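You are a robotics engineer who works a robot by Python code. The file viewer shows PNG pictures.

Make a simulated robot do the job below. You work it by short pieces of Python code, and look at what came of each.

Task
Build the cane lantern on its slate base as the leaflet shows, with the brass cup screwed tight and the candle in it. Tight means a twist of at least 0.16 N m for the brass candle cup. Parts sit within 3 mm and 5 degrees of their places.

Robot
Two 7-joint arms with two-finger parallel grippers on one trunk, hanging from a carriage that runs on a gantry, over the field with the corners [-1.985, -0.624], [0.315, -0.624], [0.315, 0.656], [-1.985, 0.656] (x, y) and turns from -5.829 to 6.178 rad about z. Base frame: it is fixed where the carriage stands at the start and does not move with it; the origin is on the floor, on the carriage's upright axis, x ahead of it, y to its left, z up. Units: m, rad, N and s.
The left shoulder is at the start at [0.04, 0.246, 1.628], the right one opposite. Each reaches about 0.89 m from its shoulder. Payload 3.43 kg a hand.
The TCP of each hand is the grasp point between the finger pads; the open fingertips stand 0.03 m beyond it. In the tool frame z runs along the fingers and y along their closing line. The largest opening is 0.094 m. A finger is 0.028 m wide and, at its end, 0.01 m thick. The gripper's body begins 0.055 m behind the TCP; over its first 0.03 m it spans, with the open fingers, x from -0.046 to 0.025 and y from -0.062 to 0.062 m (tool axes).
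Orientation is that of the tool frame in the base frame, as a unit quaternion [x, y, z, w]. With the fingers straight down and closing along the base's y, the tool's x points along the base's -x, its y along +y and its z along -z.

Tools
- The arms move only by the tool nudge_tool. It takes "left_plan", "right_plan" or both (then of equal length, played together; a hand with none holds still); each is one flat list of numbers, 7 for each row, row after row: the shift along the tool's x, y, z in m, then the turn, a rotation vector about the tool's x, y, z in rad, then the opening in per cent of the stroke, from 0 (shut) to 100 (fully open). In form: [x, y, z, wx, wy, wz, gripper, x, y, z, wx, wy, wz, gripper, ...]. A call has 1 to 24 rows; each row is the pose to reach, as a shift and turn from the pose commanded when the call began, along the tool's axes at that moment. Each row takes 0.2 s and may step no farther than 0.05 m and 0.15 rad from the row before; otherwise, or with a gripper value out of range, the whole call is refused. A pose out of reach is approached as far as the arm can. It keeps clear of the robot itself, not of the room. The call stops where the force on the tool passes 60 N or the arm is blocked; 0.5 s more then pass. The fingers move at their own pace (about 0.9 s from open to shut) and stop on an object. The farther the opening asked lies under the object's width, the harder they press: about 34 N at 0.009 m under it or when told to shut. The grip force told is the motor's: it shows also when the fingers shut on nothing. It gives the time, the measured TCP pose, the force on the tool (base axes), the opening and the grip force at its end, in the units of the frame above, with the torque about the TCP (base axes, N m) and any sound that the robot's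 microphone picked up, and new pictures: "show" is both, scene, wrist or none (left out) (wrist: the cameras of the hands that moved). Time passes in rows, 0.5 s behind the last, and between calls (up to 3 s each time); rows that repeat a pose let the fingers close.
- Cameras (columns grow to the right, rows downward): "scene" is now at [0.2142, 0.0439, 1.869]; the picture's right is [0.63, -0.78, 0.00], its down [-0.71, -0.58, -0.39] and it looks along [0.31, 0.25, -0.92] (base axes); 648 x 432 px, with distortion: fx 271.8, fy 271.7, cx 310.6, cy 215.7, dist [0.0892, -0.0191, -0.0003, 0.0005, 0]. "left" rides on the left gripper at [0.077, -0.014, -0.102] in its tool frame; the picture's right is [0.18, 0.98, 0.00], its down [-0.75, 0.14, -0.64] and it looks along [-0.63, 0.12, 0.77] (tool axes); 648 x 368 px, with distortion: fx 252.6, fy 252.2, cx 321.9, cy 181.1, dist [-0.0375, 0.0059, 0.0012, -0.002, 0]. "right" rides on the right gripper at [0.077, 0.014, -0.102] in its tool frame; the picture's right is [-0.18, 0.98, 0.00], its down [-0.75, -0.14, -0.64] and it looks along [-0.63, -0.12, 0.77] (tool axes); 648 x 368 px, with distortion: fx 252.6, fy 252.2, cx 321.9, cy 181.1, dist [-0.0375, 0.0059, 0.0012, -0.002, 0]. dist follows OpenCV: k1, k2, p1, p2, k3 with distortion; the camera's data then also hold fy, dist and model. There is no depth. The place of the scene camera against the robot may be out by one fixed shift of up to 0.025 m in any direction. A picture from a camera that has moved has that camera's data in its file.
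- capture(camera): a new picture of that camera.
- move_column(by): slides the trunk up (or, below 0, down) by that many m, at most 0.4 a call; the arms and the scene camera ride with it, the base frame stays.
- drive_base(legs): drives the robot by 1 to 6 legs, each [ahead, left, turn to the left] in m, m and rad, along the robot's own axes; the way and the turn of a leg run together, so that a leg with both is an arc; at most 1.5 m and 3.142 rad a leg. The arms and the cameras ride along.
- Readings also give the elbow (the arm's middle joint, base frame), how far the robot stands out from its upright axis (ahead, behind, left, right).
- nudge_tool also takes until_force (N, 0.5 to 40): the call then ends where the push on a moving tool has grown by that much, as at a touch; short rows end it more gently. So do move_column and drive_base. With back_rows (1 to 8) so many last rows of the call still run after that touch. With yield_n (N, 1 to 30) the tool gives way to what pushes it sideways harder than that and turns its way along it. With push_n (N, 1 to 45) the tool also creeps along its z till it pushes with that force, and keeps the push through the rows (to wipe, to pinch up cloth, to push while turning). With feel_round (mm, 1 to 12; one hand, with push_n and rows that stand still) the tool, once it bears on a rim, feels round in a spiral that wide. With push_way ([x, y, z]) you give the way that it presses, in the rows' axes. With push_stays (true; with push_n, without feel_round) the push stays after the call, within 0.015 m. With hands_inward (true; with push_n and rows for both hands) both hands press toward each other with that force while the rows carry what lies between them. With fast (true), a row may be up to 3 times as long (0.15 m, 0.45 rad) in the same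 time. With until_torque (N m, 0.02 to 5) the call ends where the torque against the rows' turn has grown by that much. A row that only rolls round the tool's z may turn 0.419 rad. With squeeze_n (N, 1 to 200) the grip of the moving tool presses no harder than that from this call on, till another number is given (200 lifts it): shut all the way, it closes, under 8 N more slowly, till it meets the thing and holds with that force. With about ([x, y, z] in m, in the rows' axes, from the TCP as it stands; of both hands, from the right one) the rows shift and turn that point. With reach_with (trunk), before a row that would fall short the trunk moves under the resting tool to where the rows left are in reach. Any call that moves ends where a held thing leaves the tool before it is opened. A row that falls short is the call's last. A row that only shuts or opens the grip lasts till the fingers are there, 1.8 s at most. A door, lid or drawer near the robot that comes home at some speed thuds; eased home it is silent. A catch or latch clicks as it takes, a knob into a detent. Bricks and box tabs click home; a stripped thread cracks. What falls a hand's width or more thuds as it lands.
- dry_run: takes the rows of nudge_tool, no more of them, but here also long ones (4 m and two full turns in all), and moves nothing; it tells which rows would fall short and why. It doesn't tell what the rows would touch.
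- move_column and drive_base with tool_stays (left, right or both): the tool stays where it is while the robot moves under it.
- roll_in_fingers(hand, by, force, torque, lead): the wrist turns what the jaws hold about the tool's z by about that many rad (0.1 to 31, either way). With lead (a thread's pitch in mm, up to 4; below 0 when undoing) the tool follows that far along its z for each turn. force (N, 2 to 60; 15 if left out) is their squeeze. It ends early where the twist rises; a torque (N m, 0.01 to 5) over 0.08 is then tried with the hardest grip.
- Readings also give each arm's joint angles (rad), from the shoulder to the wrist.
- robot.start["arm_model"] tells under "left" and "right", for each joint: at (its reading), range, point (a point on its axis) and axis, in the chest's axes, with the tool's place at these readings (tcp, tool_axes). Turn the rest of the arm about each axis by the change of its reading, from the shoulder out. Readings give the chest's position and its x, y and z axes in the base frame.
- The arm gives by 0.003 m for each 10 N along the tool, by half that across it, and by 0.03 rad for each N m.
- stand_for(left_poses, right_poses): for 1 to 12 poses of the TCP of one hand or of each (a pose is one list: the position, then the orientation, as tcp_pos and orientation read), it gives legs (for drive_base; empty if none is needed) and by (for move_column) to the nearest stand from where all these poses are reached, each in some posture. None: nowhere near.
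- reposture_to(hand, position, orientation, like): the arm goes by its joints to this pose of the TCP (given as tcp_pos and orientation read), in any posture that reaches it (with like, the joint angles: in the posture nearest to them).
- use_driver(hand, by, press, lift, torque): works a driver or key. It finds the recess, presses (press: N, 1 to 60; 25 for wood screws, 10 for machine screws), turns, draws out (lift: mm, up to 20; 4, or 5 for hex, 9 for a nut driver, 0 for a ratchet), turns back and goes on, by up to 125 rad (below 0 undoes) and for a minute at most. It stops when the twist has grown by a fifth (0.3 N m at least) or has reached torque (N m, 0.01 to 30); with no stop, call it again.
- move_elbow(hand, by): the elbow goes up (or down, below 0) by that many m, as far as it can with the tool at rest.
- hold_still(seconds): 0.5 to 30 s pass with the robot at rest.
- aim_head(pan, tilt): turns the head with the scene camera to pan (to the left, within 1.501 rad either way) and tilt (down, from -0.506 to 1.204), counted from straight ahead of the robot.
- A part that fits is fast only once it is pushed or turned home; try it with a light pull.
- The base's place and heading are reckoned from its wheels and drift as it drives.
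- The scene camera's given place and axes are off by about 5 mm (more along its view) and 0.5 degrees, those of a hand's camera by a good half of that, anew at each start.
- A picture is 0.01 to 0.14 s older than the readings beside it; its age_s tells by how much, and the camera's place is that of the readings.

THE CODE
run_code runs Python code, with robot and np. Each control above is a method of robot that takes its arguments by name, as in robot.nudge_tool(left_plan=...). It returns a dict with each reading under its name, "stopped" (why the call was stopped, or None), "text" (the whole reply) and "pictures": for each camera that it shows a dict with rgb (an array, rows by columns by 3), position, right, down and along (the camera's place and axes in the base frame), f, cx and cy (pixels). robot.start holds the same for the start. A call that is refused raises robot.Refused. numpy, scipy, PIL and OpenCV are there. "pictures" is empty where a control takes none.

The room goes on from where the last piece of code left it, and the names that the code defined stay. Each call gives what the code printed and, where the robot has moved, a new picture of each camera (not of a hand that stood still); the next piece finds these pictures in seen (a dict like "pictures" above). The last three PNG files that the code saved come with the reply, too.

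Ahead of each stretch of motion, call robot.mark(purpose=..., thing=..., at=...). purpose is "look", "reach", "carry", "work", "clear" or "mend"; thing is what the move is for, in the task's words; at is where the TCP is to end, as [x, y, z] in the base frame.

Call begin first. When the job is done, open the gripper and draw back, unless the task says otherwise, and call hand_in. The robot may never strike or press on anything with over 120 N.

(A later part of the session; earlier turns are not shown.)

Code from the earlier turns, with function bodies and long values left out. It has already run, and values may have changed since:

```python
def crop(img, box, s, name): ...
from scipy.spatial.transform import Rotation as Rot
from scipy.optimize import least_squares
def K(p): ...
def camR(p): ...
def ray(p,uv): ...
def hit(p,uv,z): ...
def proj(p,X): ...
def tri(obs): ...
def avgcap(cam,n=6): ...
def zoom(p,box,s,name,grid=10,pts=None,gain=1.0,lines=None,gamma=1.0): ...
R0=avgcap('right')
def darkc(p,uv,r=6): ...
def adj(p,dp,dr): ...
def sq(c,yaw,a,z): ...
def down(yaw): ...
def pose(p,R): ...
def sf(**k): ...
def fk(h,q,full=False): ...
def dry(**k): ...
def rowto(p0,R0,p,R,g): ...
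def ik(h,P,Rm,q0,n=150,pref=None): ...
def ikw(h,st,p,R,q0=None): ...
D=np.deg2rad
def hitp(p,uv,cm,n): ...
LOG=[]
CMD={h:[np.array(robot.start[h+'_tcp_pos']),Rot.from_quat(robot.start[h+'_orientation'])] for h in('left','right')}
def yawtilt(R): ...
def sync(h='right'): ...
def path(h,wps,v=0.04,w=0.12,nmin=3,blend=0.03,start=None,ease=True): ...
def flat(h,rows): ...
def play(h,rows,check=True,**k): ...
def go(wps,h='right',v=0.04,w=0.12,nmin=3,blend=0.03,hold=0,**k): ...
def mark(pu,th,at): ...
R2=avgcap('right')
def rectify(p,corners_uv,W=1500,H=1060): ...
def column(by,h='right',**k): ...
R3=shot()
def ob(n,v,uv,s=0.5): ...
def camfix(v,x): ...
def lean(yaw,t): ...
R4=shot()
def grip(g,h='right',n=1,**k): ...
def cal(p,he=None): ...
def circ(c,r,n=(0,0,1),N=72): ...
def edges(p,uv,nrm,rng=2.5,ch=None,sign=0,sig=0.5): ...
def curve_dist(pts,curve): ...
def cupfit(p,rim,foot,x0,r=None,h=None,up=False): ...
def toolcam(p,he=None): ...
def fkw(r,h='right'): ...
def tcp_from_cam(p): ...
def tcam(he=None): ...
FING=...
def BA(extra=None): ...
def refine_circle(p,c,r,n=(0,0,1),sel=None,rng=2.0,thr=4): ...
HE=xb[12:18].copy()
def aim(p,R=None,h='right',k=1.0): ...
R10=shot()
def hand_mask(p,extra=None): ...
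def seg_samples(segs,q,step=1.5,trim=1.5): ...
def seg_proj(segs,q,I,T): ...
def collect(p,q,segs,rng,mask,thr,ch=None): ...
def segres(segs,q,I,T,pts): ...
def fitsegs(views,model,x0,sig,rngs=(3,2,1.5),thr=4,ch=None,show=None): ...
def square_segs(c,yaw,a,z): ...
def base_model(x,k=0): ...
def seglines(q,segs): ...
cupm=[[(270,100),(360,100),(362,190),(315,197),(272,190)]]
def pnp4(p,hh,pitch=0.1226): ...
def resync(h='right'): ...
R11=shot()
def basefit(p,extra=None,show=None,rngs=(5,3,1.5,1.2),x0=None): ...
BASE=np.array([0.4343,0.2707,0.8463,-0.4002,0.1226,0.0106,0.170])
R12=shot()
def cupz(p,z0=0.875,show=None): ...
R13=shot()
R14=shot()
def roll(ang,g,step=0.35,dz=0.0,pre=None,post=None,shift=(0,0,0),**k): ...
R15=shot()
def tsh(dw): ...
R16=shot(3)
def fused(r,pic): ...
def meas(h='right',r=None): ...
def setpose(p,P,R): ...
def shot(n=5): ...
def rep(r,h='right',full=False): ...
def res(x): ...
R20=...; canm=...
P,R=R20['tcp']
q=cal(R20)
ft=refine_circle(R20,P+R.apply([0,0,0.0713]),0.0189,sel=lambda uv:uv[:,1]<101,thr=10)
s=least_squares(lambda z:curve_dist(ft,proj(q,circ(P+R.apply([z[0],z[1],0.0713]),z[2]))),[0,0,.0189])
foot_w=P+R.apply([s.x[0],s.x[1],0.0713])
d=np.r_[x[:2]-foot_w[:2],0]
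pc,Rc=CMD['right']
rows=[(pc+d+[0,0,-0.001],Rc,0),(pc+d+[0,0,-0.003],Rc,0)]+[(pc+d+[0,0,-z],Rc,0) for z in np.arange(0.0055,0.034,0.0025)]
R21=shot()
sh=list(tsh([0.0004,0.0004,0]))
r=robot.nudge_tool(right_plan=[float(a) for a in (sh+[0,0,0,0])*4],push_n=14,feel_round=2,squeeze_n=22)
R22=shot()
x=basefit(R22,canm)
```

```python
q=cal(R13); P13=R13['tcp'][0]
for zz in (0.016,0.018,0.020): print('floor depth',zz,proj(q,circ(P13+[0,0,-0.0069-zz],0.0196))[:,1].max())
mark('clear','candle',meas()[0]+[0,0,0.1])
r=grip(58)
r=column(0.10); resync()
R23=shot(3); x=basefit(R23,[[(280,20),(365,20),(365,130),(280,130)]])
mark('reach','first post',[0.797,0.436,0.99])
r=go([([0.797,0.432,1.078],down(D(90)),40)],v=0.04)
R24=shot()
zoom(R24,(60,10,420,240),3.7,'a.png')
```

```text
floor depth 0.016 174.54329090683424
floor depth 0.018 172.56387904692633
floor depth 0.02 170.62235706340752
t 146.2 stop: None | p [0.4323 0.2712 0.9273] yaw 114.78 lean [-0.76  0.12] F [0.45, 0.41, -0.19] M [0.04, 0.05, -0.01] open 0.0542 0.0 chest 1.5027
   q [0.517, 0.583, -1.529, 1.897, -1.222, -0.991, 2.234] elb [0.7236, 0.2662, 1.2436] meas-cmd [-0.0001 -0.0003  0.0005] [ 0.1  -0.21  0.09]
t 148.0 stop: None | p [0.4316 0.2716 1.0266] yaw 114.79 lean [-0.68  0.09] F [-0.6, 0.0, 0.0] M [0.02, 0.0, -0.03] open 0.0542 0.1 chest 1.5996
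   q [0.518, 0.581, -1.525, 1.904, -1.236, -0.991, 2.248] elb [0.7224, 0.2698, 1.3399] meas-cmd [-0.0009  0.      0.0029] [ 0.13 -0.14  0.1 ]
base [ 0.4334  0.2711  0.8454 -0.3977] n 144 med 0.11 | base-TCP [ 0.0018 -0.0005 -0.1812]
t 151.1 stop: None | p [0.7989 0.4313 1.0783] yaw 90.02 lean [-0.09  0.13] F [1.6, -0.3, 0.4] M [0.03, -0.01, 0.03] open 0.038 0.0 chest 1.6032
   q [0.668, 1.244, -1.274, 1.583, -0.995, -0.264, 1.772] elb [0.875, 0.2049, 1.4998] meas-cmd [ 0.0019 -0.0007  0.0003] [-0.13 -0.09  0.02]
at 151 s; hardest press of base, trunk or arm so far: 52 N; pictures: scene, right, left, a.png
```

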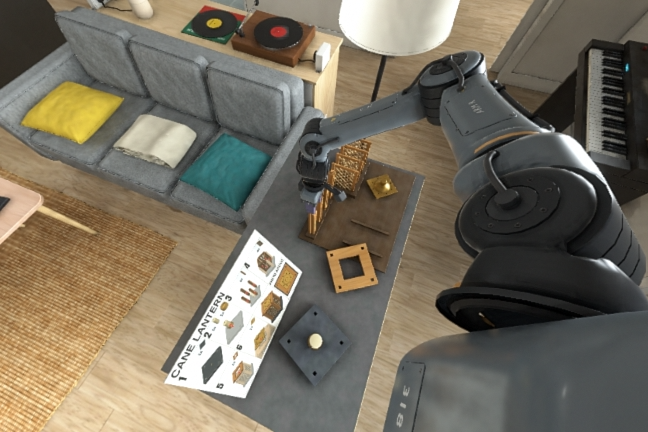

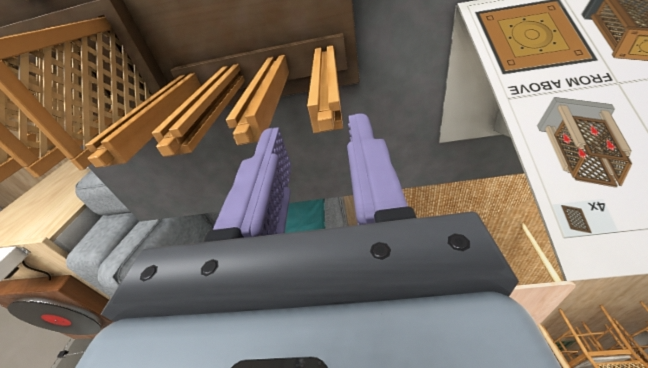

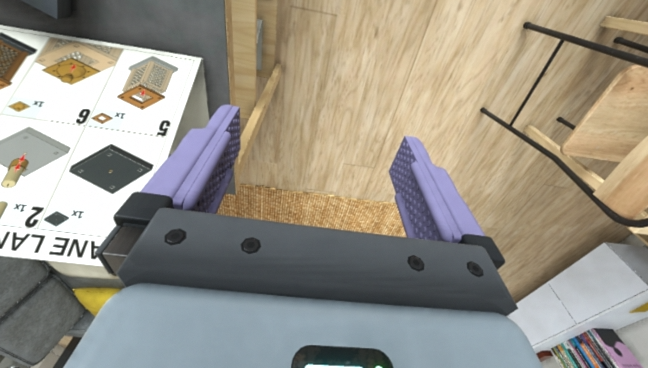

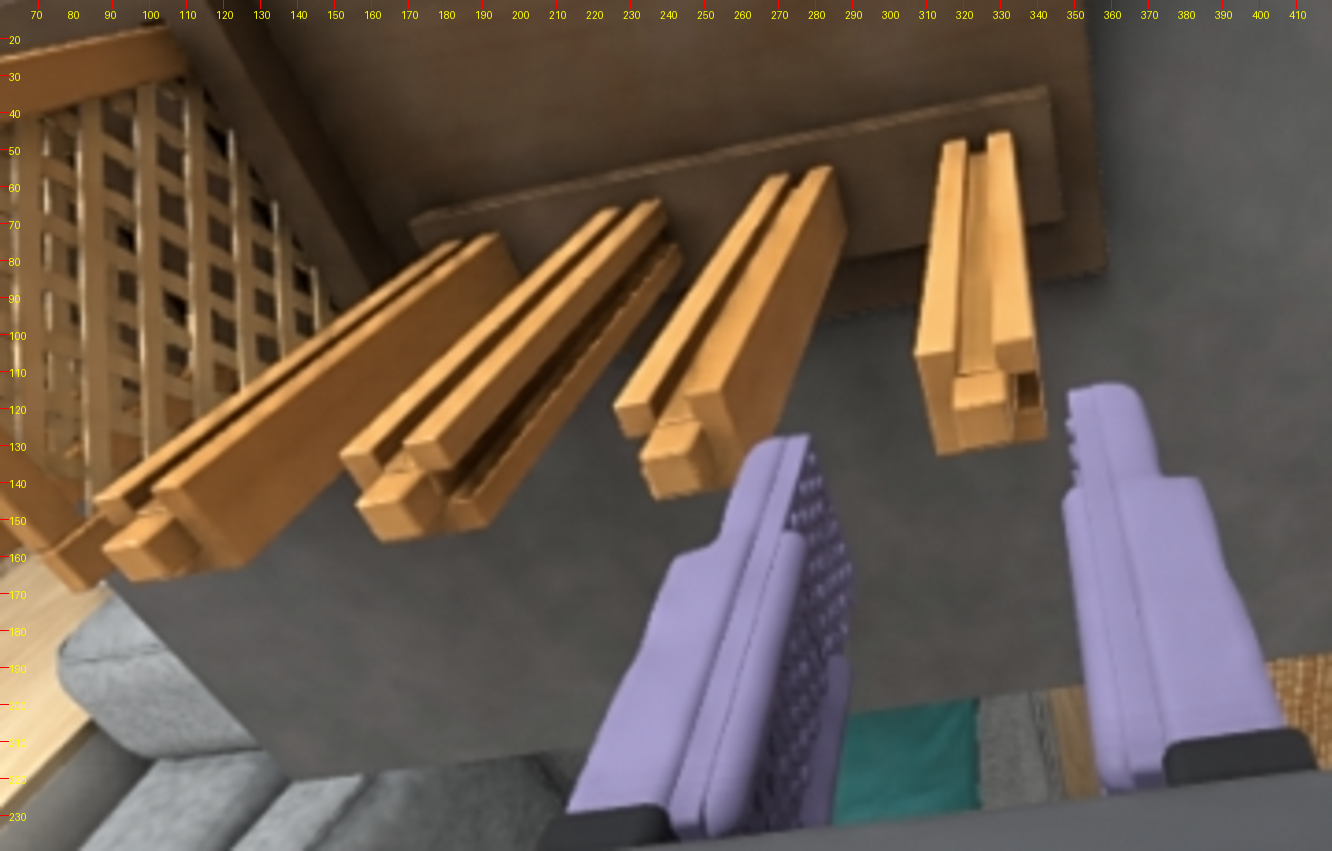

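```python
def blocked(X,o,boxes,eps=0.0004):
    X=np.atleast_2d(X); out=np.zeros(len(X),bool)
    for Rb,c,hf in boxes:
        a=(X-c)@Rb; b=(o-c)@Rb; d=b-a; d=np.where(np.abs(d)<1e-12,1e-12,d); h_=np.array(hf)-eps
        t1=(-h_-a)/d; t2=(h_-a)/d; lo=np.minimum(t1,t2).max(1); hi=np.maximum(t1,t2).min(1)
        out|=(hi>np.maximum(lo,0))&(lo<1)
    return out
def fitm(views,model,x0,sig,rngs=(3,2,1.5),thr=4,ch=None):
    """model(x,k)->(segments,boxes)"""
    x0=np.array(x0,float); sig=np.array(sig,float); x=x0.copy()
    for rng in rngs:
        Cs=[]
        for k,(p,q,m) in enumerate(views):
            segs,boxes=model(x,k); I,T,pts=collect(p,q,segs,rng,m,thr,ch); S=np.array(segs)
            ok=~blocked(S[I,0]*(1-T[:,None])+S[I,1]*T[:,None],q['position'],boxes); Cs.append((I[ok],T[ok],pts[ok]))
        f=lambda z:np.concatenate([segres(model(x0+z*sig,k)[0],views[k][1],*Cs[k])/0.4 for k in range(len(views))]+[z])
        s=least_squares(f,(x-x0)/sig,loss='soft_l1',f_scale=1.0); x=x0+s.x*sig
    rr=s.fun[:-len(x)]*0.4
    return x,dict(n=len(rr),med=float(np.median(np.abs(rr))),C=Cs,rr=rr,sd=np.sqrt(np.diag(np.linalg.inv(s.jac.T@s.jac)))*sig)
def vislines(q,segs,boxes):
    out=[]
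    for A,B in segs:
        X=np.linspace(A,B,25); v=~blocked(X,q['position'],boxes); uv=proj(q,X)
        out+=[uv[i:i+2] for i in range(24) if v[i] and v[i+1]]
    return out
def post_geo(o,Rm,sx,dims,ends=True):
    w,gw,gd,L,tw,tl=dims; a=w/2; g=gw/2; b=a-gd
    prof=[(-a,-a),(-g,-a),(-g,-b),(g,-b),(g,-a),(a,-a),(a,-g),(b,-g),(b,g),(a,g),(a,a),(-a,a)]
    prof=[(sx*u,v) for u,v in prof]; T=lambda u,v,z:o+Rm@np.array([u,v,z]); S=[]
    for i,(u,v) in enumerate(prof):
        u2,v2=prof[(i+1)%12]; S+=[(T(u,v,0),T(u,v,L)),(T(u,v,L),T(u2,v2,L)),(T(u,v,0),T(u2,v2,0))]
    t=tw/2; tp=[(-t,-t),(t,-t),(t,t),(-t,t)]
    for i,(u,v) in enumerate(tp):
        u2,v2=tp[(i+1)%4]; S+=[(T(u,v,L),T(u,v,L+tl)),(T(u,v,L+tl),T(u2,v2,L+tl))]
    def bx(u0,u1,v0,v1,z0,z1): return (Rm,T(sx*(u0+u1)/2,(v0+v1)/2,(z0+z1)/2),np.array([u1-u0,v1-v0,z1-z0])/2)
    B=[bx(-a,-g,-a,a,0,L),bx(-a,a,g,a,0,L),bx(-a,b,-b,a,0,L),bx(g,a,-a,-g,0,L),bx(-t,t,-t,t,0,L+tl)]
    return S,B
def Rpose(yaw,lx,ly): return (Rot.from_rotvec([-ly,lx,0])*Rot.from_euler('z',yaw)).as_matrix()
q=cal(R24)
b1,b2=hit(q,(314.5,47.8),0.843),hit(q,(332.2,45.2),0.843); print(b1,b2,np.linalg.norm(b1-b2))
for z in (1.0,1.01,1.02):
    c_=np.array([hit(q,uv,z) for uv in[(306.7,104.7),(338,101),(341.8,127.7),(312.5,132.3)]]); print(z,c_.mean(0),np.linalg.norm(c_-np.roll(c_,1,0),axis=1))
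SX=[-1,1,-1,1]
def rack_model(x,k):
    S=[];B=[]; dv=x[14+8:14+8+3] if k==1 else (x[14+11:14+14] if k==2 else np.zeros(3))
    for i in range(4):
        o=np.array([x[0]+i*x[3]*np.cos(x[4]),x[1]+i*x[3]*np.sin(x[4]),x[2]])+dv
        s_,b_=post_geo(o,Rpose(x[4],x[14+2*i],x[15+2*i]),SX[i],x[5:11]); S+=s_;B+=b_
    return S,B
x0=np.r_[0.7975,0.436,0.843,0.0588,-0.005,0.022,0.0068,0.006,0.168,0.01,0.012,0,0,0,np.zeros(14)]
sig=np.r_[.005,.005,.003,.001,.01,.001,.001,.001,.004,.001,.002,1e-6,1e-6,1e-6,[.004]*8,[.001]*6]
S,B=rack_model(x0,0); zoom(R24,(60,10,420,240),3.7,'a.png',lines=vislines(q,S,B))
S,B=rack_model(x0,1); zoom(R4,(330,0,648,320),3.5,'b.png',lines=vislines(cal(R4),S,B))
```

```text
[0.8047 0.4219 0.843 ] [0.7831 0.4228 0.843 ] 0.021581826476831757
1.0 [0.7956 0.4392 1.    ] [0.0233 0.0232 0.0221 0.0235]
1.01 [0.7948 0.4345 1.01  ] [0.022  0.0219 0.0209 0.0222]
1.02 [0.794  0.4297 1.02  ] [0.0207 0.0206 0.0196 0.0209]
at 151 s; hardest press of base, trunk or arm so far: 52 N; pictures: a.png, b.png
```

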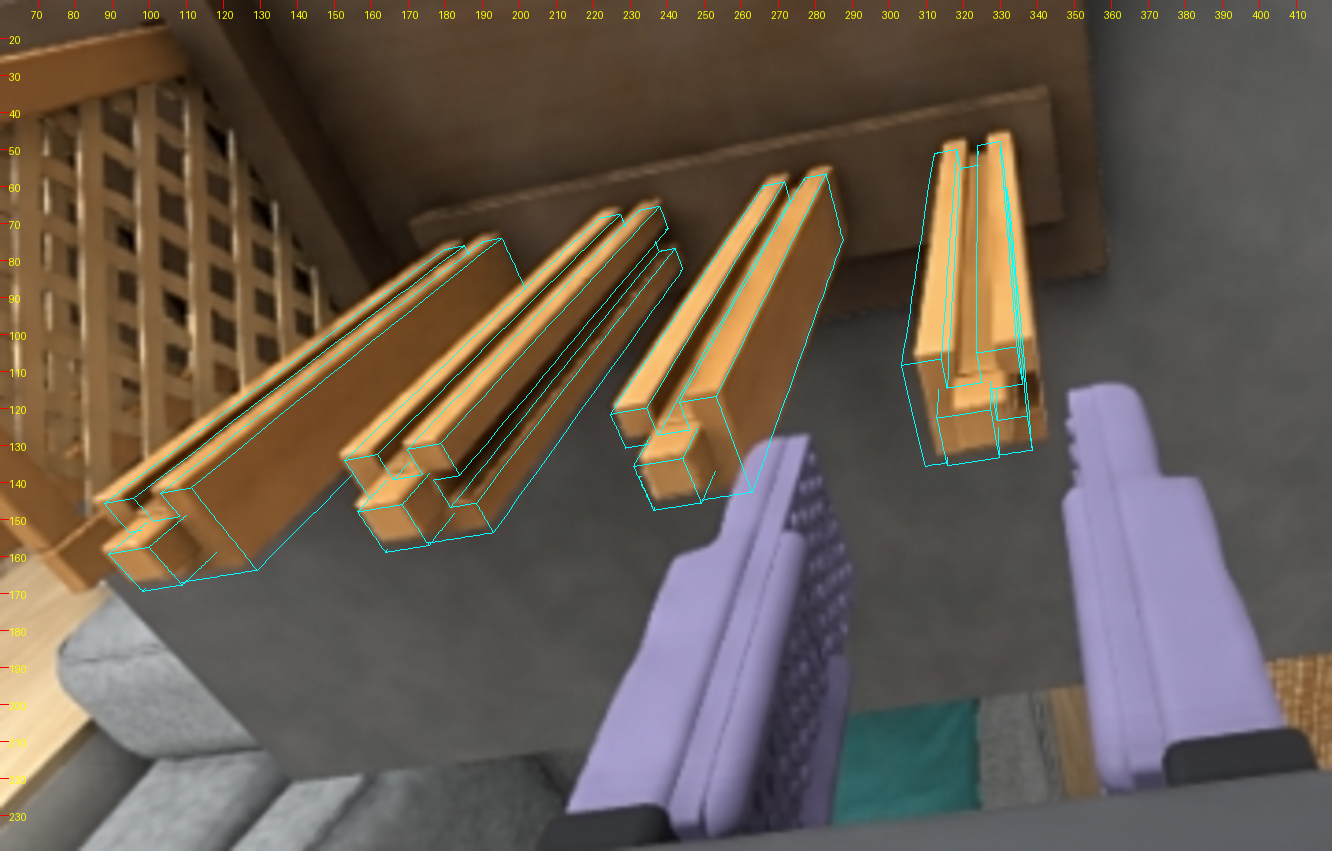

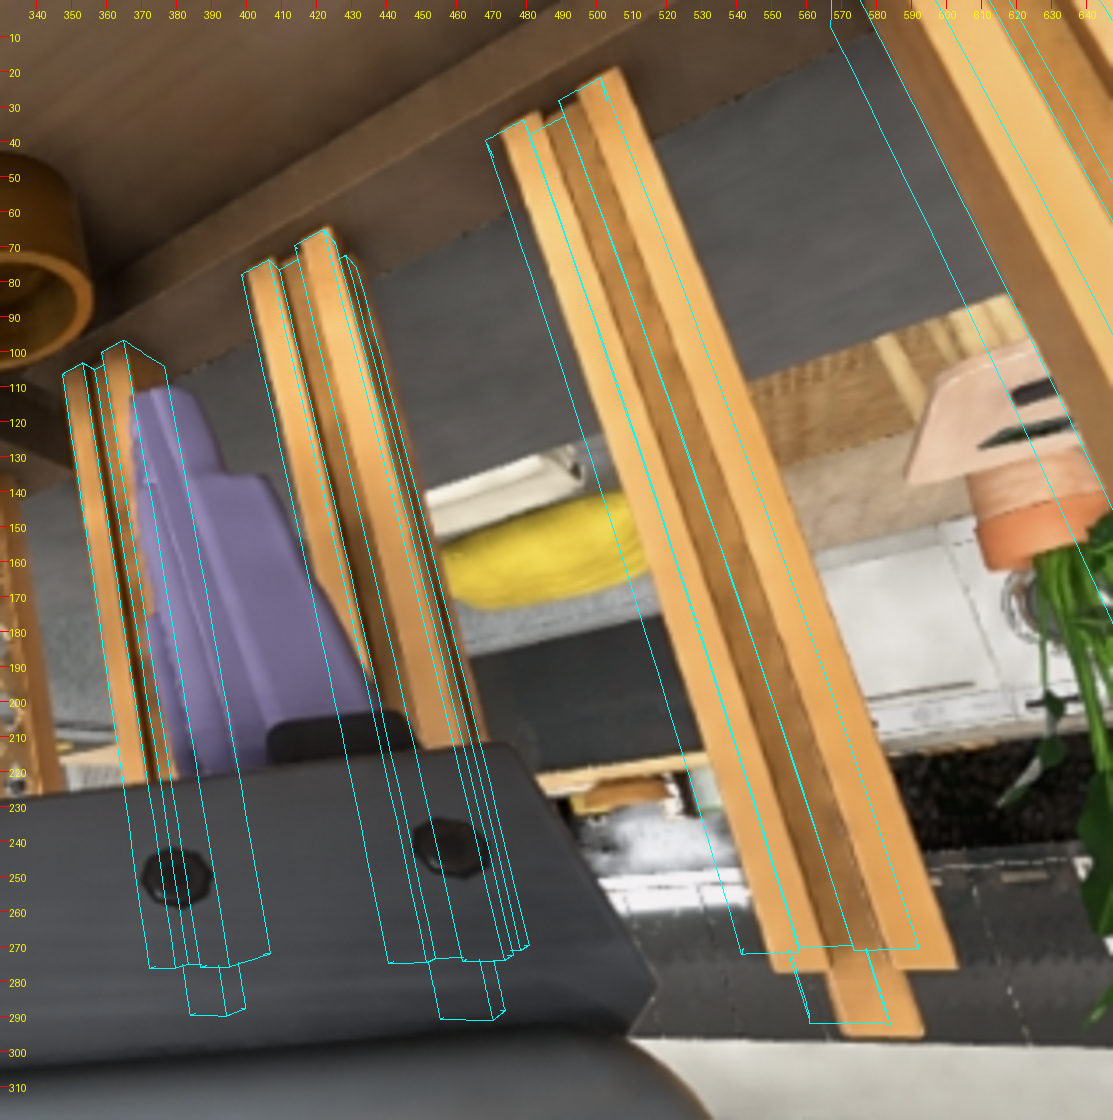

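```python
x0[:5]=[0.7942,0.4335,0.843,0.060,0.0]; x0[10]=0.011
x0[22:25]=[0.0,0.0,0.001]; sig[22:]=0.0015
vs=[(R24,cal(R24),hand_mask(R24)),(R4,cal(R4),hand_mask(R4)),(R2,cal(R2),hand_mask(R2))]
xr,inf=fitm(vs,rack_model,x0,sig,rngs=(3,2.5,2,1.5,1.2),thr=8)
print(xr[:11],'\n',np.degrees(xr[14:22]),xr[22:],inf['n'],inf['med'],'\n',inf['sd'][:11])
S,B=rack_model(xr,0); zoom(R24,(60,10,420,240),3.7,'a.png',lines=vislines(q,S,B))
S,B=rack_model(xr,1); zoom(R4,(330,0,648,320),3.5,'b.png',lines=vislines(cal(R4),S,B))
```

```text
[ 0.7942  0.4339  0.8432  0.06   -0.0027  0.0218  0.0073  0.0043  0.1701  0.0095  0.0114] 
 [-0.0511 -0.3516 -0.1047 -0.2064 -0.1849 -0.2994 -0.392  -0.2535] [-0.0012  0.0002  0.0006 -0.0005  0.0006  0.0001] 3026 0.20194396696044395 
 [0.0001 0.0003 0.0011 0.0002 0.0006 0.0001 0.     0.0001 0.0005 0.0001 0.0001]
at 151 s; hardest press of base, trunk or arm so far: 52 N; pictures: a.png, b.png
```

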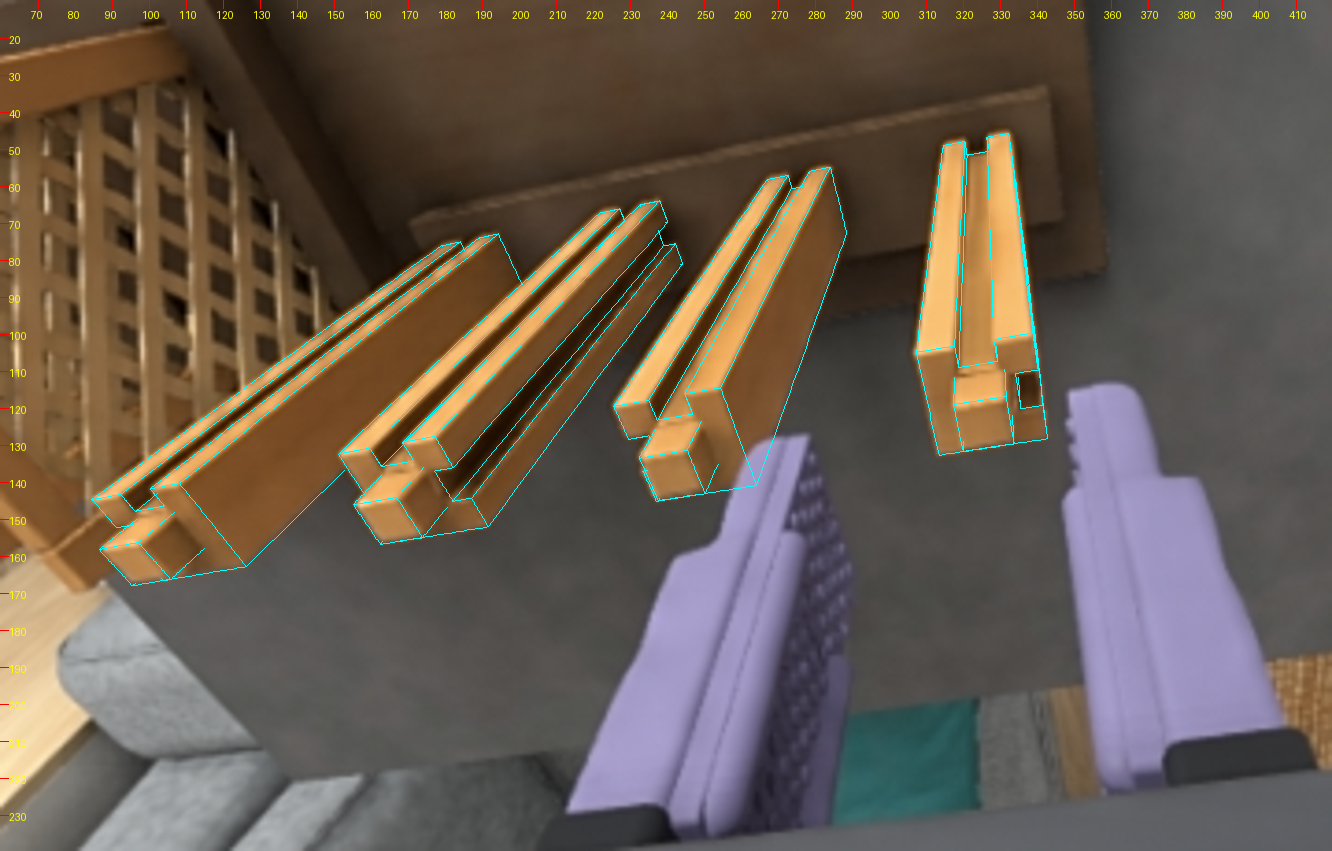

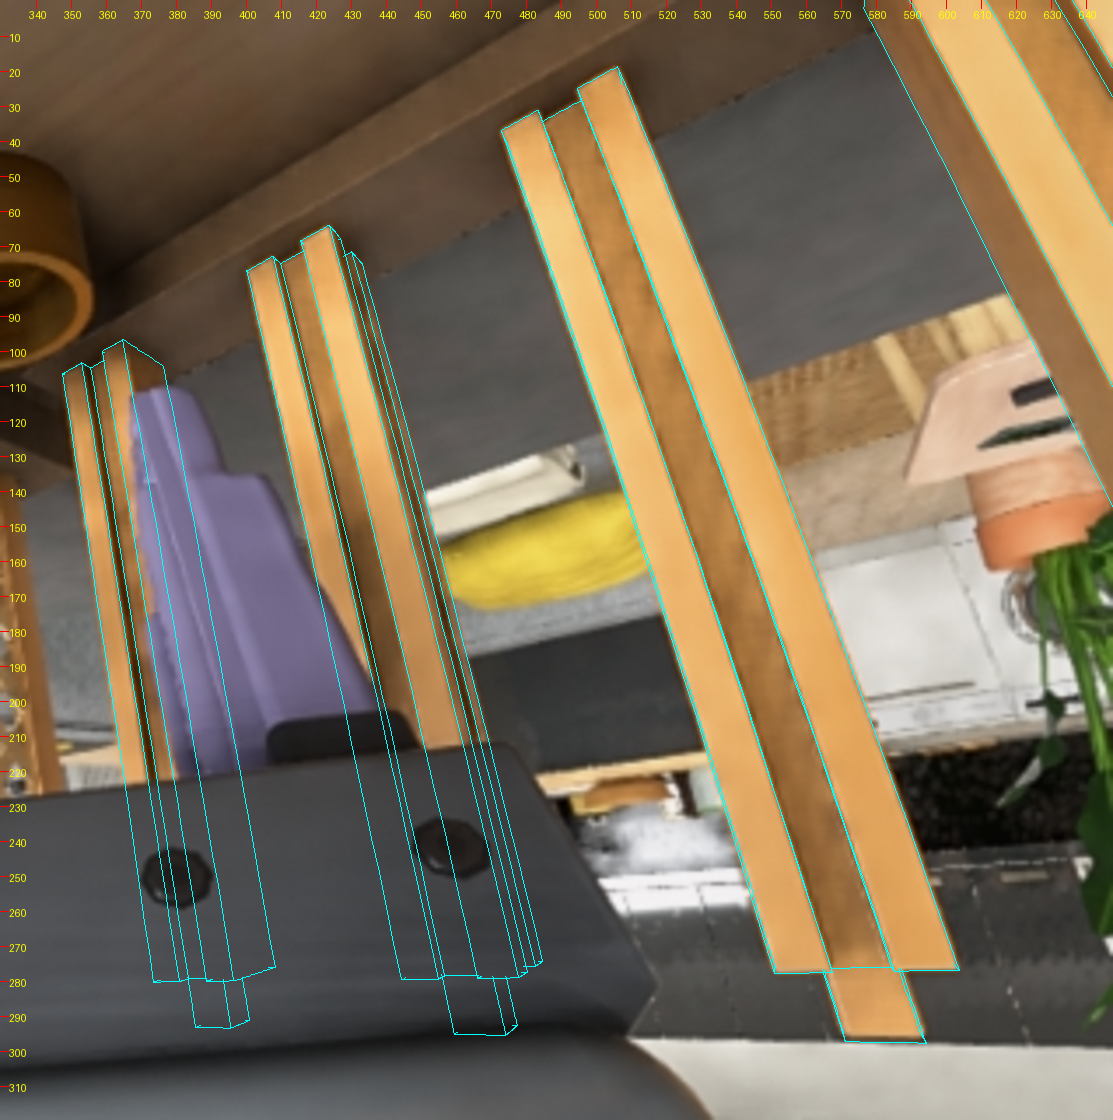

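```python
def refuse(p):
    # give older pictures the fused pose
    ls=[l for l in LOG if l['right_joint angles']==p.get('q')]
    if ls and not p.get('fz'): setpose(p,*fused(ls[-1],p))
    p['fz']=True
R2['q']=[-0.52,0.553,-0.757,2.183,0.066,-1.44,0.84]
for p in (R2,R3,R4,R10,R11,R12,R13,R14,R15,R16): refuse(p)
cm2=cupm+[[(262,92),(370,92),(370,200),(262,200)]]
BV=[(R2,None),(R3,None),(R10,cupm),(R11,cm2),(R12,cm2),(R13,cm2),(R14,cm2),(R15,cm2),(R16,cm2),(R20,canm),(R21,canm),(R22,canm),(R23,[[(280,20),(365,20),(365,130),(280,130)]])]
DATA=[]
for p,ex in BV:
    x,inf=fitsegs([(p,cal(p),hand_mask(p,ex))],base_model,BASE,[.005,.005,.005,.02,1e-6,.0002,.0006],rngs=(5,3,1.5,1.2))
    DATA.append((p,inf['C'][0])); print(x[:4],end=' ')
def pert(p,d):
    P,R=p['tcp']; o=dict(p); return setpose(o,P+d[:3],Rot.from_rotvec(d[3:])*R)
xr2,inf=fitm([(R24,cal(R24),hand_mask(R24)),(R4,cal(R4),hand_mask(R4)),(R2,cal(R2),hand_mask(R2))],rack_model,xr,sig,rngs=(2,1.5,1.2),thr=8)
PD=[(p,tuple(a[::6] for a in C)) for p,C in zip((R24,R4,R2),inf['C'])]
nb=len(DATA)
X0=np.r_[np.zeros(6),np.zeros(3),BASE,xr2[:11],np.zeros(8),np.zeros(6*(nb+2))]
SG=np.r_[[.003]*3,[.005]*3,.0007,.001,.0007,.005,.005,.005,.02,.001,.001,.001,sig[:11],[.002]*8,np.tile([.0006]*3+[.001]*3,nb+2)]
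def unpack(z):
    x=X0+z*SG; return x[:6],x[6:9],x[9:16],np.r_[x[16:27],0,0,0,x[27:35],np.zeros(6)],x[35:].reshape(-1,6)
def blocks(z,only=None):
    he,fg,b,rk,dv=unpack(z); out=[]
    Sb=base_model(b); 
    for k,(p,C) in enumerate(DATA):
        out.append(segres(Sb,cal(pert(p,dv[k]),he),*C)/0.6 if only in(None,k) else None)
    Sr=rack_model(rk,0)[0] if only in (None,nb,nb+1,0) else None
    for (p,C),k in zip(PD,(nb,nb+1,0)):
        out.append(segres(Sr,cal(pert(p,dv[k]),he),*C)/0.8 if only in(None,k) else None)
    F=np.array([[sx*(.014+fg[0]),sy*(o/2+fg[2]),.03+fg[1]] for o,sy,sx,uv in FING])
    out.append((proj(tcam(he),F)-np.array([a[3] for a in FING])).ravel()/0.7 if only is None else None)
    return out
def fun(z): return np.concatenate(blocks(z)+[z])
def jac(z):
    b0=blocks(z); J=np.zeros((sum(map(len,b0))+len(z),len(z))); off=np.r_[0,np.cumsum([len(a) for a in b0])]
    for j in range(len(z)):
        z2=z.copy(); z2[j]+=1e-3; b1=blocks(z2,None if j<35 else (j-35)//6)
        for k,a in enumerate(b1):
            if a is not None: J[off[k]:off[k+1],j]=(a-b0[k])/1e-3
    J[off[-1]:]=np.eye(len(z)); return J
z0=np.zeros(len(X0)); z0[:6]=HE/SG[:6]
s=least_squares(fun,z0,jac,loss='soft_l1',max_nfev=15); he,fg,b,rk,dv=unpack(s.x); sd=np.sqrt(np.diag(np.linalg.inv(s.jac.T@s.jac)))*SG
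print('\nHE old',HE,'\nnew',he,sd[:6],'\nfing',fg,'\nbase',b,sd[9:16],'\nrack',rk[:11],np.degrees(rk[14:22]),'\n',np.round(dv*1000,1))
```

```text
[ 0.4327  0.2707  0.8459 -0.3985] [ 0.4333  0.2714  0.8459 -0.3981] [ 0.4329  0.2705  0.8459 -0.3978] [ 0.4346  0.2704  0.8471 -0.3987] [ 0.4345  0.271   0.8464 -0.3983] [ 0.433   0.2718  0.846  -0.4002] [ 0.4345  0.2717  0.8454 -0.4003] [ 0.4347  0.2715  0.8468 -0.3994] [ 0.4338  0.2716  0.8461 -0.403 ] [ 0.4346  0.2707  0.8459 -0.3982] [ 0.4335  0.2708  0.8459 -0.398 ] [ 0.4335  0.2704  0.8461 -0.3993] [ 0.4334  0.2711  0.8454 -0.3977] 
HE old [ 0.0035 -0.0017  0.0007 -0.002   0.0007 -0.0071] 
new [ 0.0039 -0.0021  0.001  -0.0021 -0.0034 -0.003 ] [0.0002 0.0006 0.0007 0.0009 0.0012 0.0012] 
fing [-0.0001 -0.0002  0.0011] 
base [ 0.4339  0.2712  0.8447 -0.4045  0.1234  0.0107  0.1714] [0.0002 0.0002 0.001  0.0015 0.0004 0.     0.0005] 
rack [ 0.7939  0.4332  0.843   0.0597 -0.0078  0.0217  0.0073  0.0042  0.1693  0.0096  0.0113] [-0.0142 -0.0491  0.0253  0.0299  0.0519 -0.0596 -0.0328 -0.0078] 
 [[ 0.5  1.2 -1.1 -1.7 -0.1 -0.1]
 [-0.2 -1.6  1.3  0.6 -0.7 -0.3]
 [ 0.7  0.2 -0.1  0.1  0.3 -0.5]
 [-0.1  0.7 -0.8 -0.4  0.1 -0.2]
 [-0.1  0.2 -0.2 -0.9 -0.1 -0.2]
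 [ 0.4 -0.4  0.1 -1.  -0.4  0.4]
 [-0.5  0.   0.7 -0.  -0.7  1.1]
 [-0.2 -0.3 -0.6 -1.2  0.1  0.6]
 [-0.5 -0.3 -0.  -2.3 -0.7  2.3]
 [-0.7  0.   0.5 -0.   0.4 -0.4]
 [ 0.3 -0.1  0.4 -0.   0.1 -0.6]
 [ 0.3  0.3  0.1  0.1 -0.3  0. ]
 [ 0.3 -0.3  1.2 -0.3 -0.1 -0.6]
 [-0.5 -0.1 -0.5 -0.1 -0.4  0.2]
 [ 0.2  0.  -0.3 -0.2  0.4 -0.3]]
at 151 s; hardest press of base, trunk or arm so far: 52 N; pictures: none, as the robot has not moved
```

```python
HE=he.copy(); BASE=b.copy(); BASE[4]=0.1235; BASE[6]=0.1715; RACK=rk.copy(); DIM=np.array([0.0218,0.0073,0.0043,0.1695,0.0096,0.011])
def rackpost(p,i,others=True):
    """place of post i in the rack from picture p"""
    def model(x,k):
        S=[];B=[]
        for j in range(i,4):
            o=np.array([x[0]+(j-i)*0.0598*np.cos(x[3]),x[1]+(j-i)*0.0598*np.sin(x[3]),x[2]])
            s_,b_=post_geo(o,Rpose(x[3],0,0),SX[j],DIM); S+=s_;B+=b_
        return S,B
    x0=[RACK[0]+i*0.0598,RACK[1]+i*0.0598*RACK[4],RACK[2],RACK[4]]
    x,inf=fitm([(p,cal(p),hand_mask(p))],model,x0,[.003,.003,.001,.003],rngs=(3.5,2.5,1.5,1.2),thr=8)
    print('post',i+1,x,inf['n'],'med %.2f'%inf['med']); return x
def pick_post(i,p):
    x=rackpost(p,i); pg=np.r_[x[:2],x[2]+DIM[3]-0.0205]; Rg=down(np.pi/2+x[3])
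    pc,Rc=aim(pg,Rg); mark('reach','post %d'%(i+1),pg)
    return go([(pc+[0,0,0.066],Rc,38),(pc,Rc,38)],v=0.022,blend=0.008)
r=pick_post(0,R24)
R25=shot(3); x=rackpost(R25,0); print(x[:3]-R25['tcp'][0])
```

```text
post 1 [ 0.7943  0.4333  0.8432 -0.0079] 1315 med 0.27
t 152.7 stop: None | p [0.7935 0.4329 0.9915] yaw 89.62 lean [ 0.11 -0.27] F [0.8, -0.2, 0.2] M [0.05, -0.01, 0.0] open 0.0359 0.0 chest 1.6034
   q [0.611, 1.073, -1.358, 1.323, -0.819, -0.237, 1.665] elb [0.847, 0.2266, 1.4522] meas-cmd [ 0.001  -0.0011 -0.0004] [0.15 0.02 0.1 ]
post 1 [ 0.7935  0.4338  0.8425 -0.0077] 1298 med 0.30
[ 0.      0.0009 -0.149 ]
at 153 s; hardest press of base, trunk or arm so far: 52 N; pictures: scene, right
```

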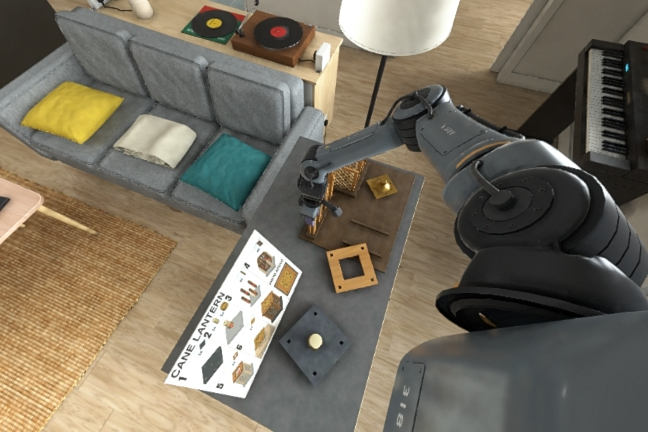

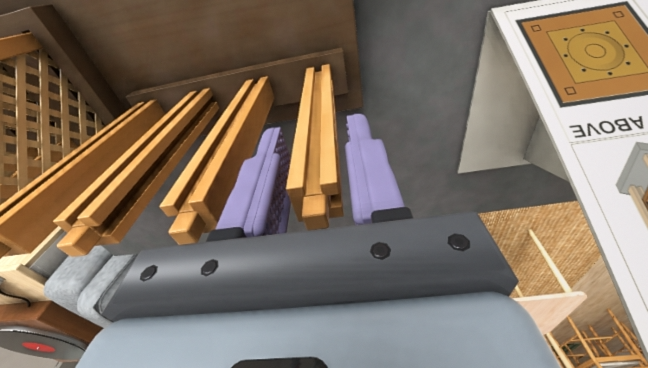

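```python
r=grip(0,squeeze_n=32)
pc,Rc=CMD['right']; mark('carry','post 1',[0.402,0.352,0.993])
r=go([(pc+[0,0,0.04],Rc,0)],v=0.008,until_force=15)
R26=shot()
Rflip=Rot.from_quat([0,1,0,0])
def held_post(p,i,x0=None,show=None):
    """pose of the held post in the tool frame: foot shoulder centre and axes"""
    Rt0=(down(np.pi/2).inv()).as_matrix()
    def model(x,k): return post_geo(x[:3],Rt0@Rpose(x[3],x[4],x[5]),SX[i],DIM)
    q=tcam(); x0=[0,0,0.149,0,0,0] if x0 is None else x0
    x,inf=fitm([(p,q,hand_mask(p))],model,x0,[.002,.002,.002,.01,.015,.015],rngs=(3,2,1.5,1.2),thr=8)
    print('held',x[:3],np.degrees(x[3:]),inf['n'],'med %.2f'%inf['med'],inf['sd'][:3])
    if show: zoom(p,(260,45,380,235),6,show,lines=vislines(q,*model(x,0)))
    return x,Rot.from_matrix(Rt0@Rpose(*x[3:]))
hp,hR=held_post(R26,0,show='a.png')
```

```text
t 153.7 stop: None | p [0.7935 0.433  0.9915] yaw 89.61 lean [ 0.09 -0.28] F [0.02, 0.17, 0.26] M [0.04, -0.03, -0.01] open 0.0253 33.2 chest 1.6034
   q [0.611, 1.073, -1.358, 1.323, -0.819, -0.237, 1.667] elb [0.847, 0.2266, 1.4522] meas-cmd [ 0.001  -0.001  -0.0004] [0.15 0.   0.08]
t 156.0 stop: None | p [0.7932 0.4344 1.0323] yaw 89.54 lean [ 0.13 -0.27] F [0.8, 0.4, 0.0] M [-0.02, -0.03, 0.01] open 0.0253 33.7 chest 1.6034
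   q [0.635, 1.155, -1.321, 1.457, -0.895, -0.26, 1.723] elb [0.8613, 0.2188, 1.4722] meas-cmd [0.0007 0.0004 0.0003] [0.14 0.04 0.02]
held [ 0.0002 -0.0011  0.1528] [-5.2402  0.1103  1.5656] 317 med 0.27 [0.0002 0.0001 0.0003]
at 156 s; hardest press of base, trunk or arm so far: 52 N; pictures: scene, right, a.png
```

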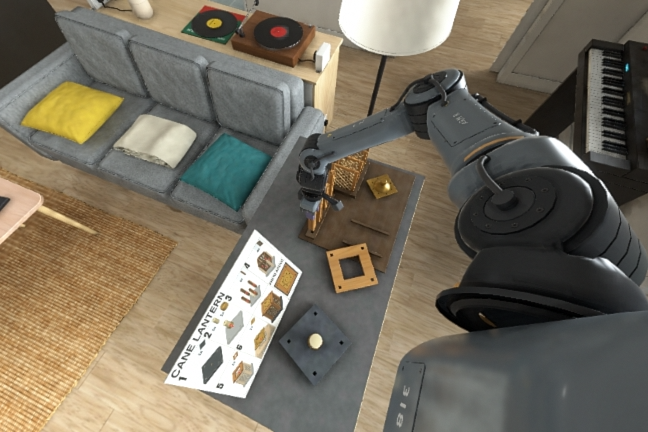

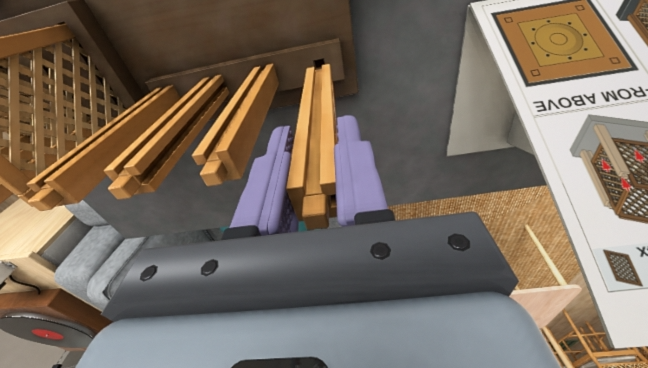

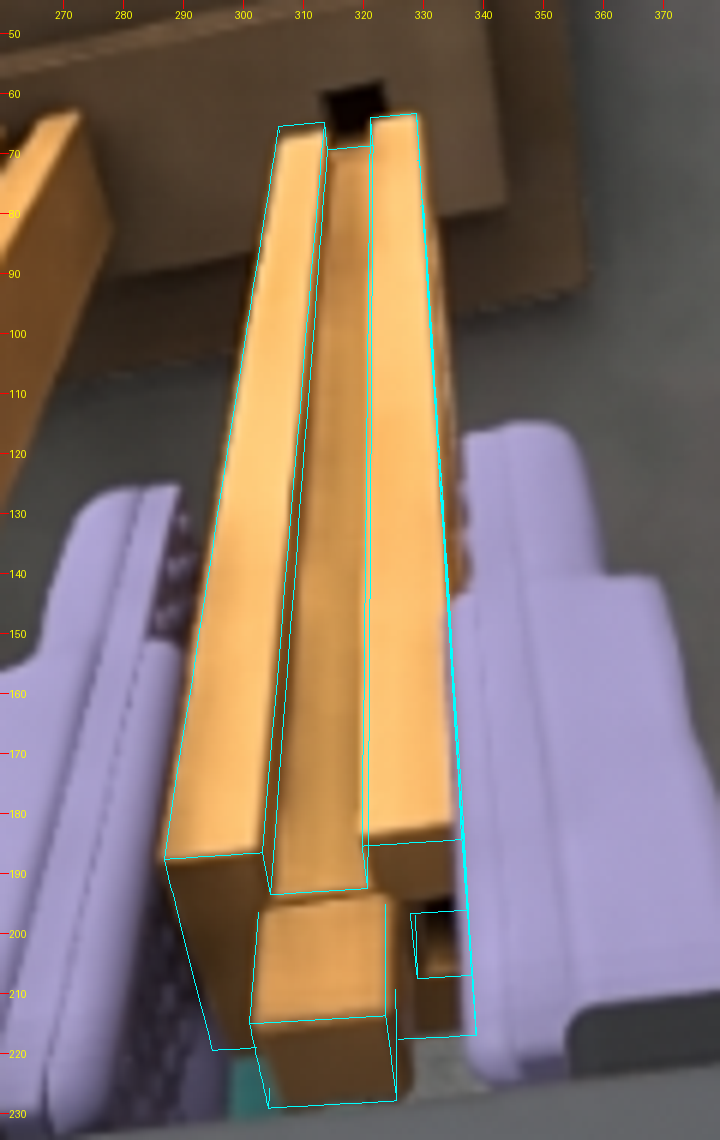

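```python
def held_post(p,i,x0=None,show=None,yaws=(-0.15,-0.08,0,0.08,0.15)):
    Rt0=(down(np.pi/2).inv()).as_matrix()
    def model(x,k): return post_geo(x[:3],Rt0@Rpose(x[3],x[4],x[5]),SX[i],DIM)
    q=tcam(); best=None; mk=hand_mask(p)
    for s0 in ([x0] if x0 is not None else [[0,0,0.149,yw,0,0] for yw in yaws]):
        x,inf=fitm([(p,q,mk)],model,s0,[.002,.002,.002,.1,.02,.02],rngs=(3,2,1.5,1.2),thr=8)
        sc=(np.abs(inf['rr'])<0.4).sum()
        if best is None or sc>best[0]: best=(sc,x,inf)
    sc,x,inf=best
    print('held',x[:3],np.degrees(x[3:]),sc,inf['n'],'med %.2f'%inf['med'],inf['sd'][:3])
    if show: zoom(p,(260,45,380,235),6,show,lines=vislines(q,*model(x,0)))
    return x,Rot.from_matrix(Rt0@Rpose(*x[3:]))
hp,hR=held_post(R26,0,show='a.png')
zoom(R25,(260,45,380,235),6,'b.png')
zoom(R0,(370,90,480,230),8,'c.png')
```

```text
held [-0.   -0.    0.15] [-0.1498  0.0221  0.5447] 215 292 med 0.20 [0.0001 0.0001 0.0003]
at 156 s; hardest press of base, trunk or arm so far: 52 N; pictures: a.png, b.png, c.png
```

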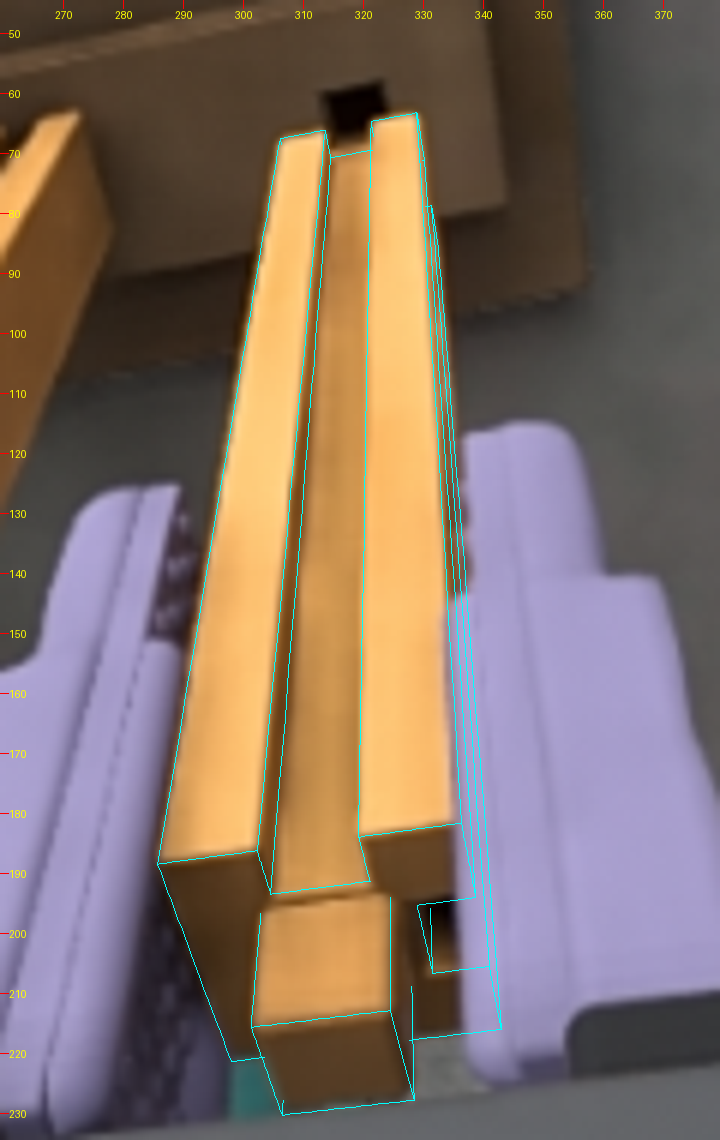

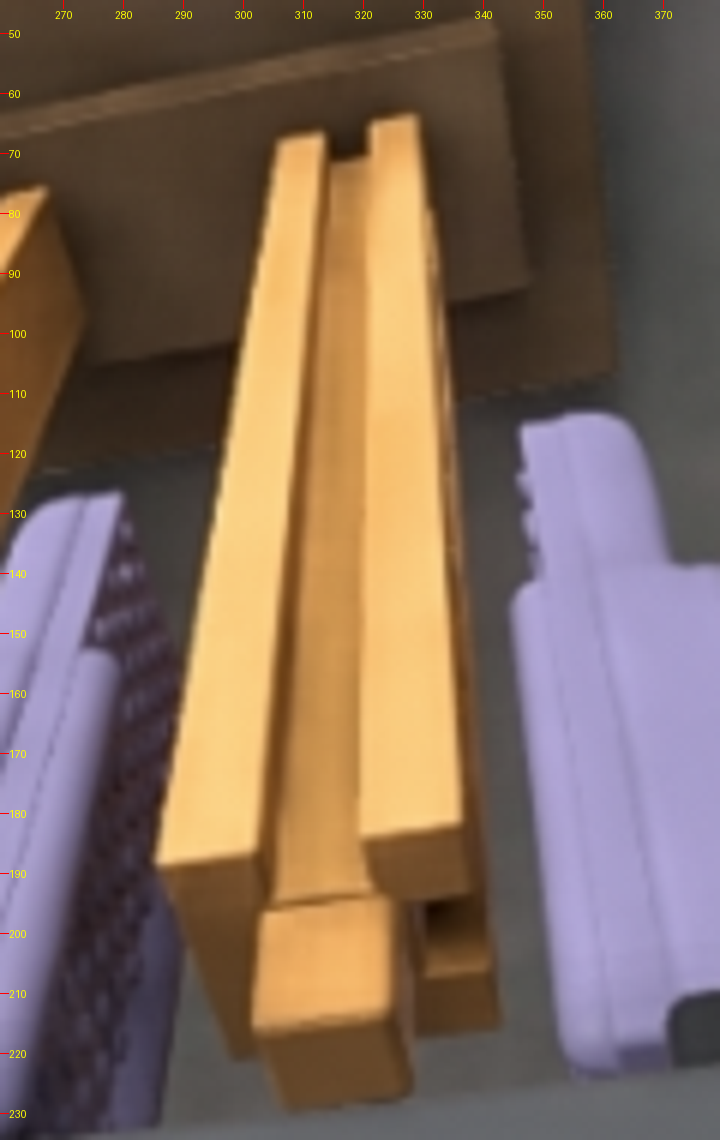

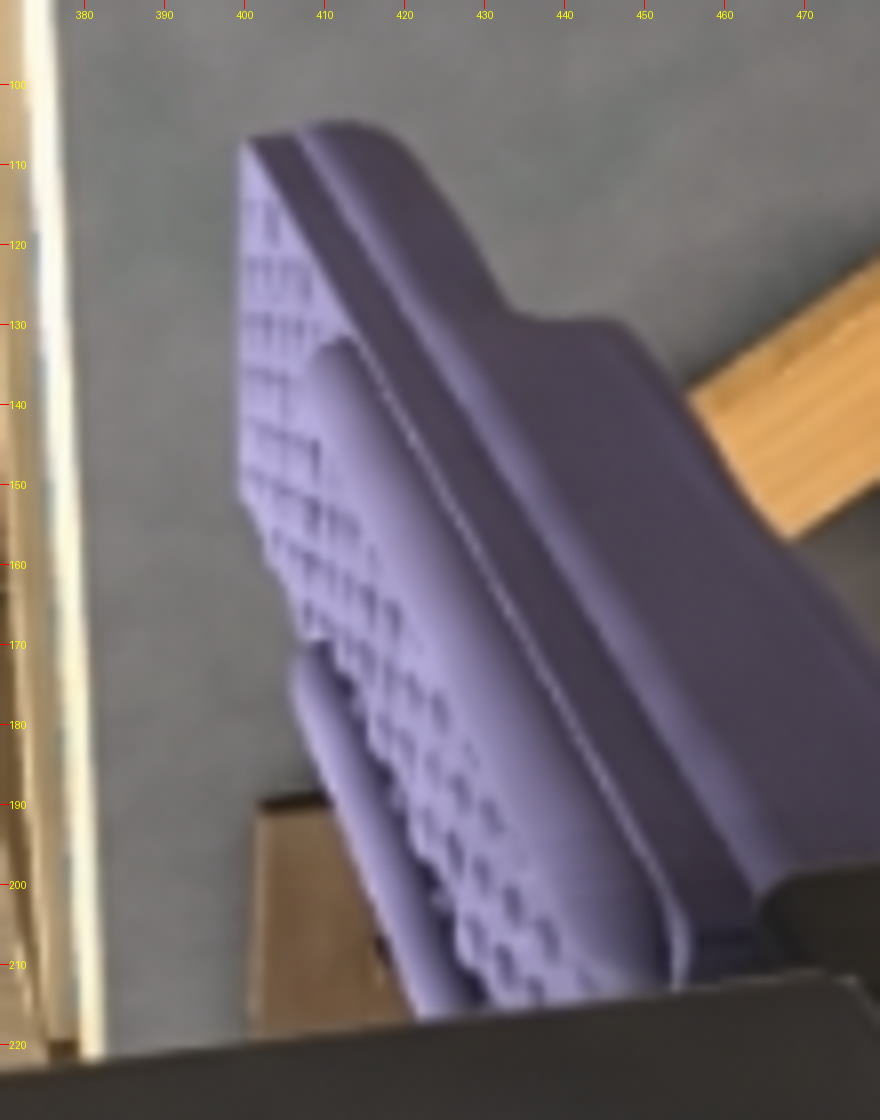

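```python
def holes(b=None):
    b=BASE if b is None else b; return sq(b[:2],b[3],b[4],b[2])
def post_target(hi,rot,hp,hR,b=None,up=0.0):
    b=BASE if b is None else b
    Rp=Rot.from_euler('z',b[3]+rot); Rt=Rp*hR.inv(); return holes(b)[hi]+[0,0,up]-Rt.apply(hp[:3]),Rt
def check_grooves(i,hi,rot):
    Rp=Rot.from_euler('z',BASE[3]+rot); H=holes(); g=[Rp.apply([SX[i],0,0]),Rp.apply([0,-1,0])]
    print('grooves point at holes',[int(np.argmin(np.linalg.norm(H-(H[hi]+BASE[4]*v),axis=1))) for v in g],[round(float(np.min(np.linalg.norm(H-(H[hi]+BASE[4]*v),axis=1))),4) for v in g])
PLAN=[(1,np.pi/2),(0,np.pi/2),(2,0.0),(3,np.pi)]
for i,(hi,rot) in enumerate(PLAN): check_grooves(i,hi,rot)
pt,Rt=post_target(1,np.pi/2,hp,hR,up=0.03); print(pt,yawtilt(Rt))
pc,Rc=aim(pt,Rt)
r=go([([0.70,0.385,1.05],down(D(105)),0),([0.46,0.358,1.04],down(D(152)),0),(pc,Rc,0)],v=0.038)
R27=shot()
postm=[[(303,60),(333,58),(345,225),(283,230),(283,185)]]
hp,hR=held_post(R27,0,x0=hp)
b=basefit(R27,postm+[[(200,0),(290,0),(290,45),(200,45)]],'a.png')
```

```text
grooves point at holes [0, 2] [0.0, 0.0]
grooves point at holes [1, 3] [0.0, 0.0]
grooves point at holes [1, 3] [0.0, 0.0]
grooves point at holes [0, 2] [0.0, 0.0]
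[0.4028 0.3516 1.0247] (np.float64(156.97548866328825), array([ 0.4927, -0.2334]))
t 159.2 stop: None | p [0.4036 0.3516 1.0241] yaw 157.00 lean [ 0.2  -0.13] F [0.5, -0.1, 0.6] M [-0.02, 0.0, 0.03] open 0.0253 33.7 chest 1.6032
   q [0.696, 0.464, -1.571, 1.707, -1.196, -0.813, 1.463] elb [0.687, 0.3192, 1.36] meas-cmd [ 0.0015  0.0004 -0.0003] [-0.09 -0.14  0.05]
held [0.0003 0.0006 0.1489] [0.1459 0.0485 0.3173] 155 264 med 0.30 [0.0002 0.0001 0.0004]
base [ 0.4346  0.2702  0.8434 -0.4046] n 69 med 0.11 | base-TCP [ 0.0311 -0.0815 -0.1807]
at 159 s; hardest press of base, trunk or arm so far: 52 N; pictures: scene, right, a.png
```

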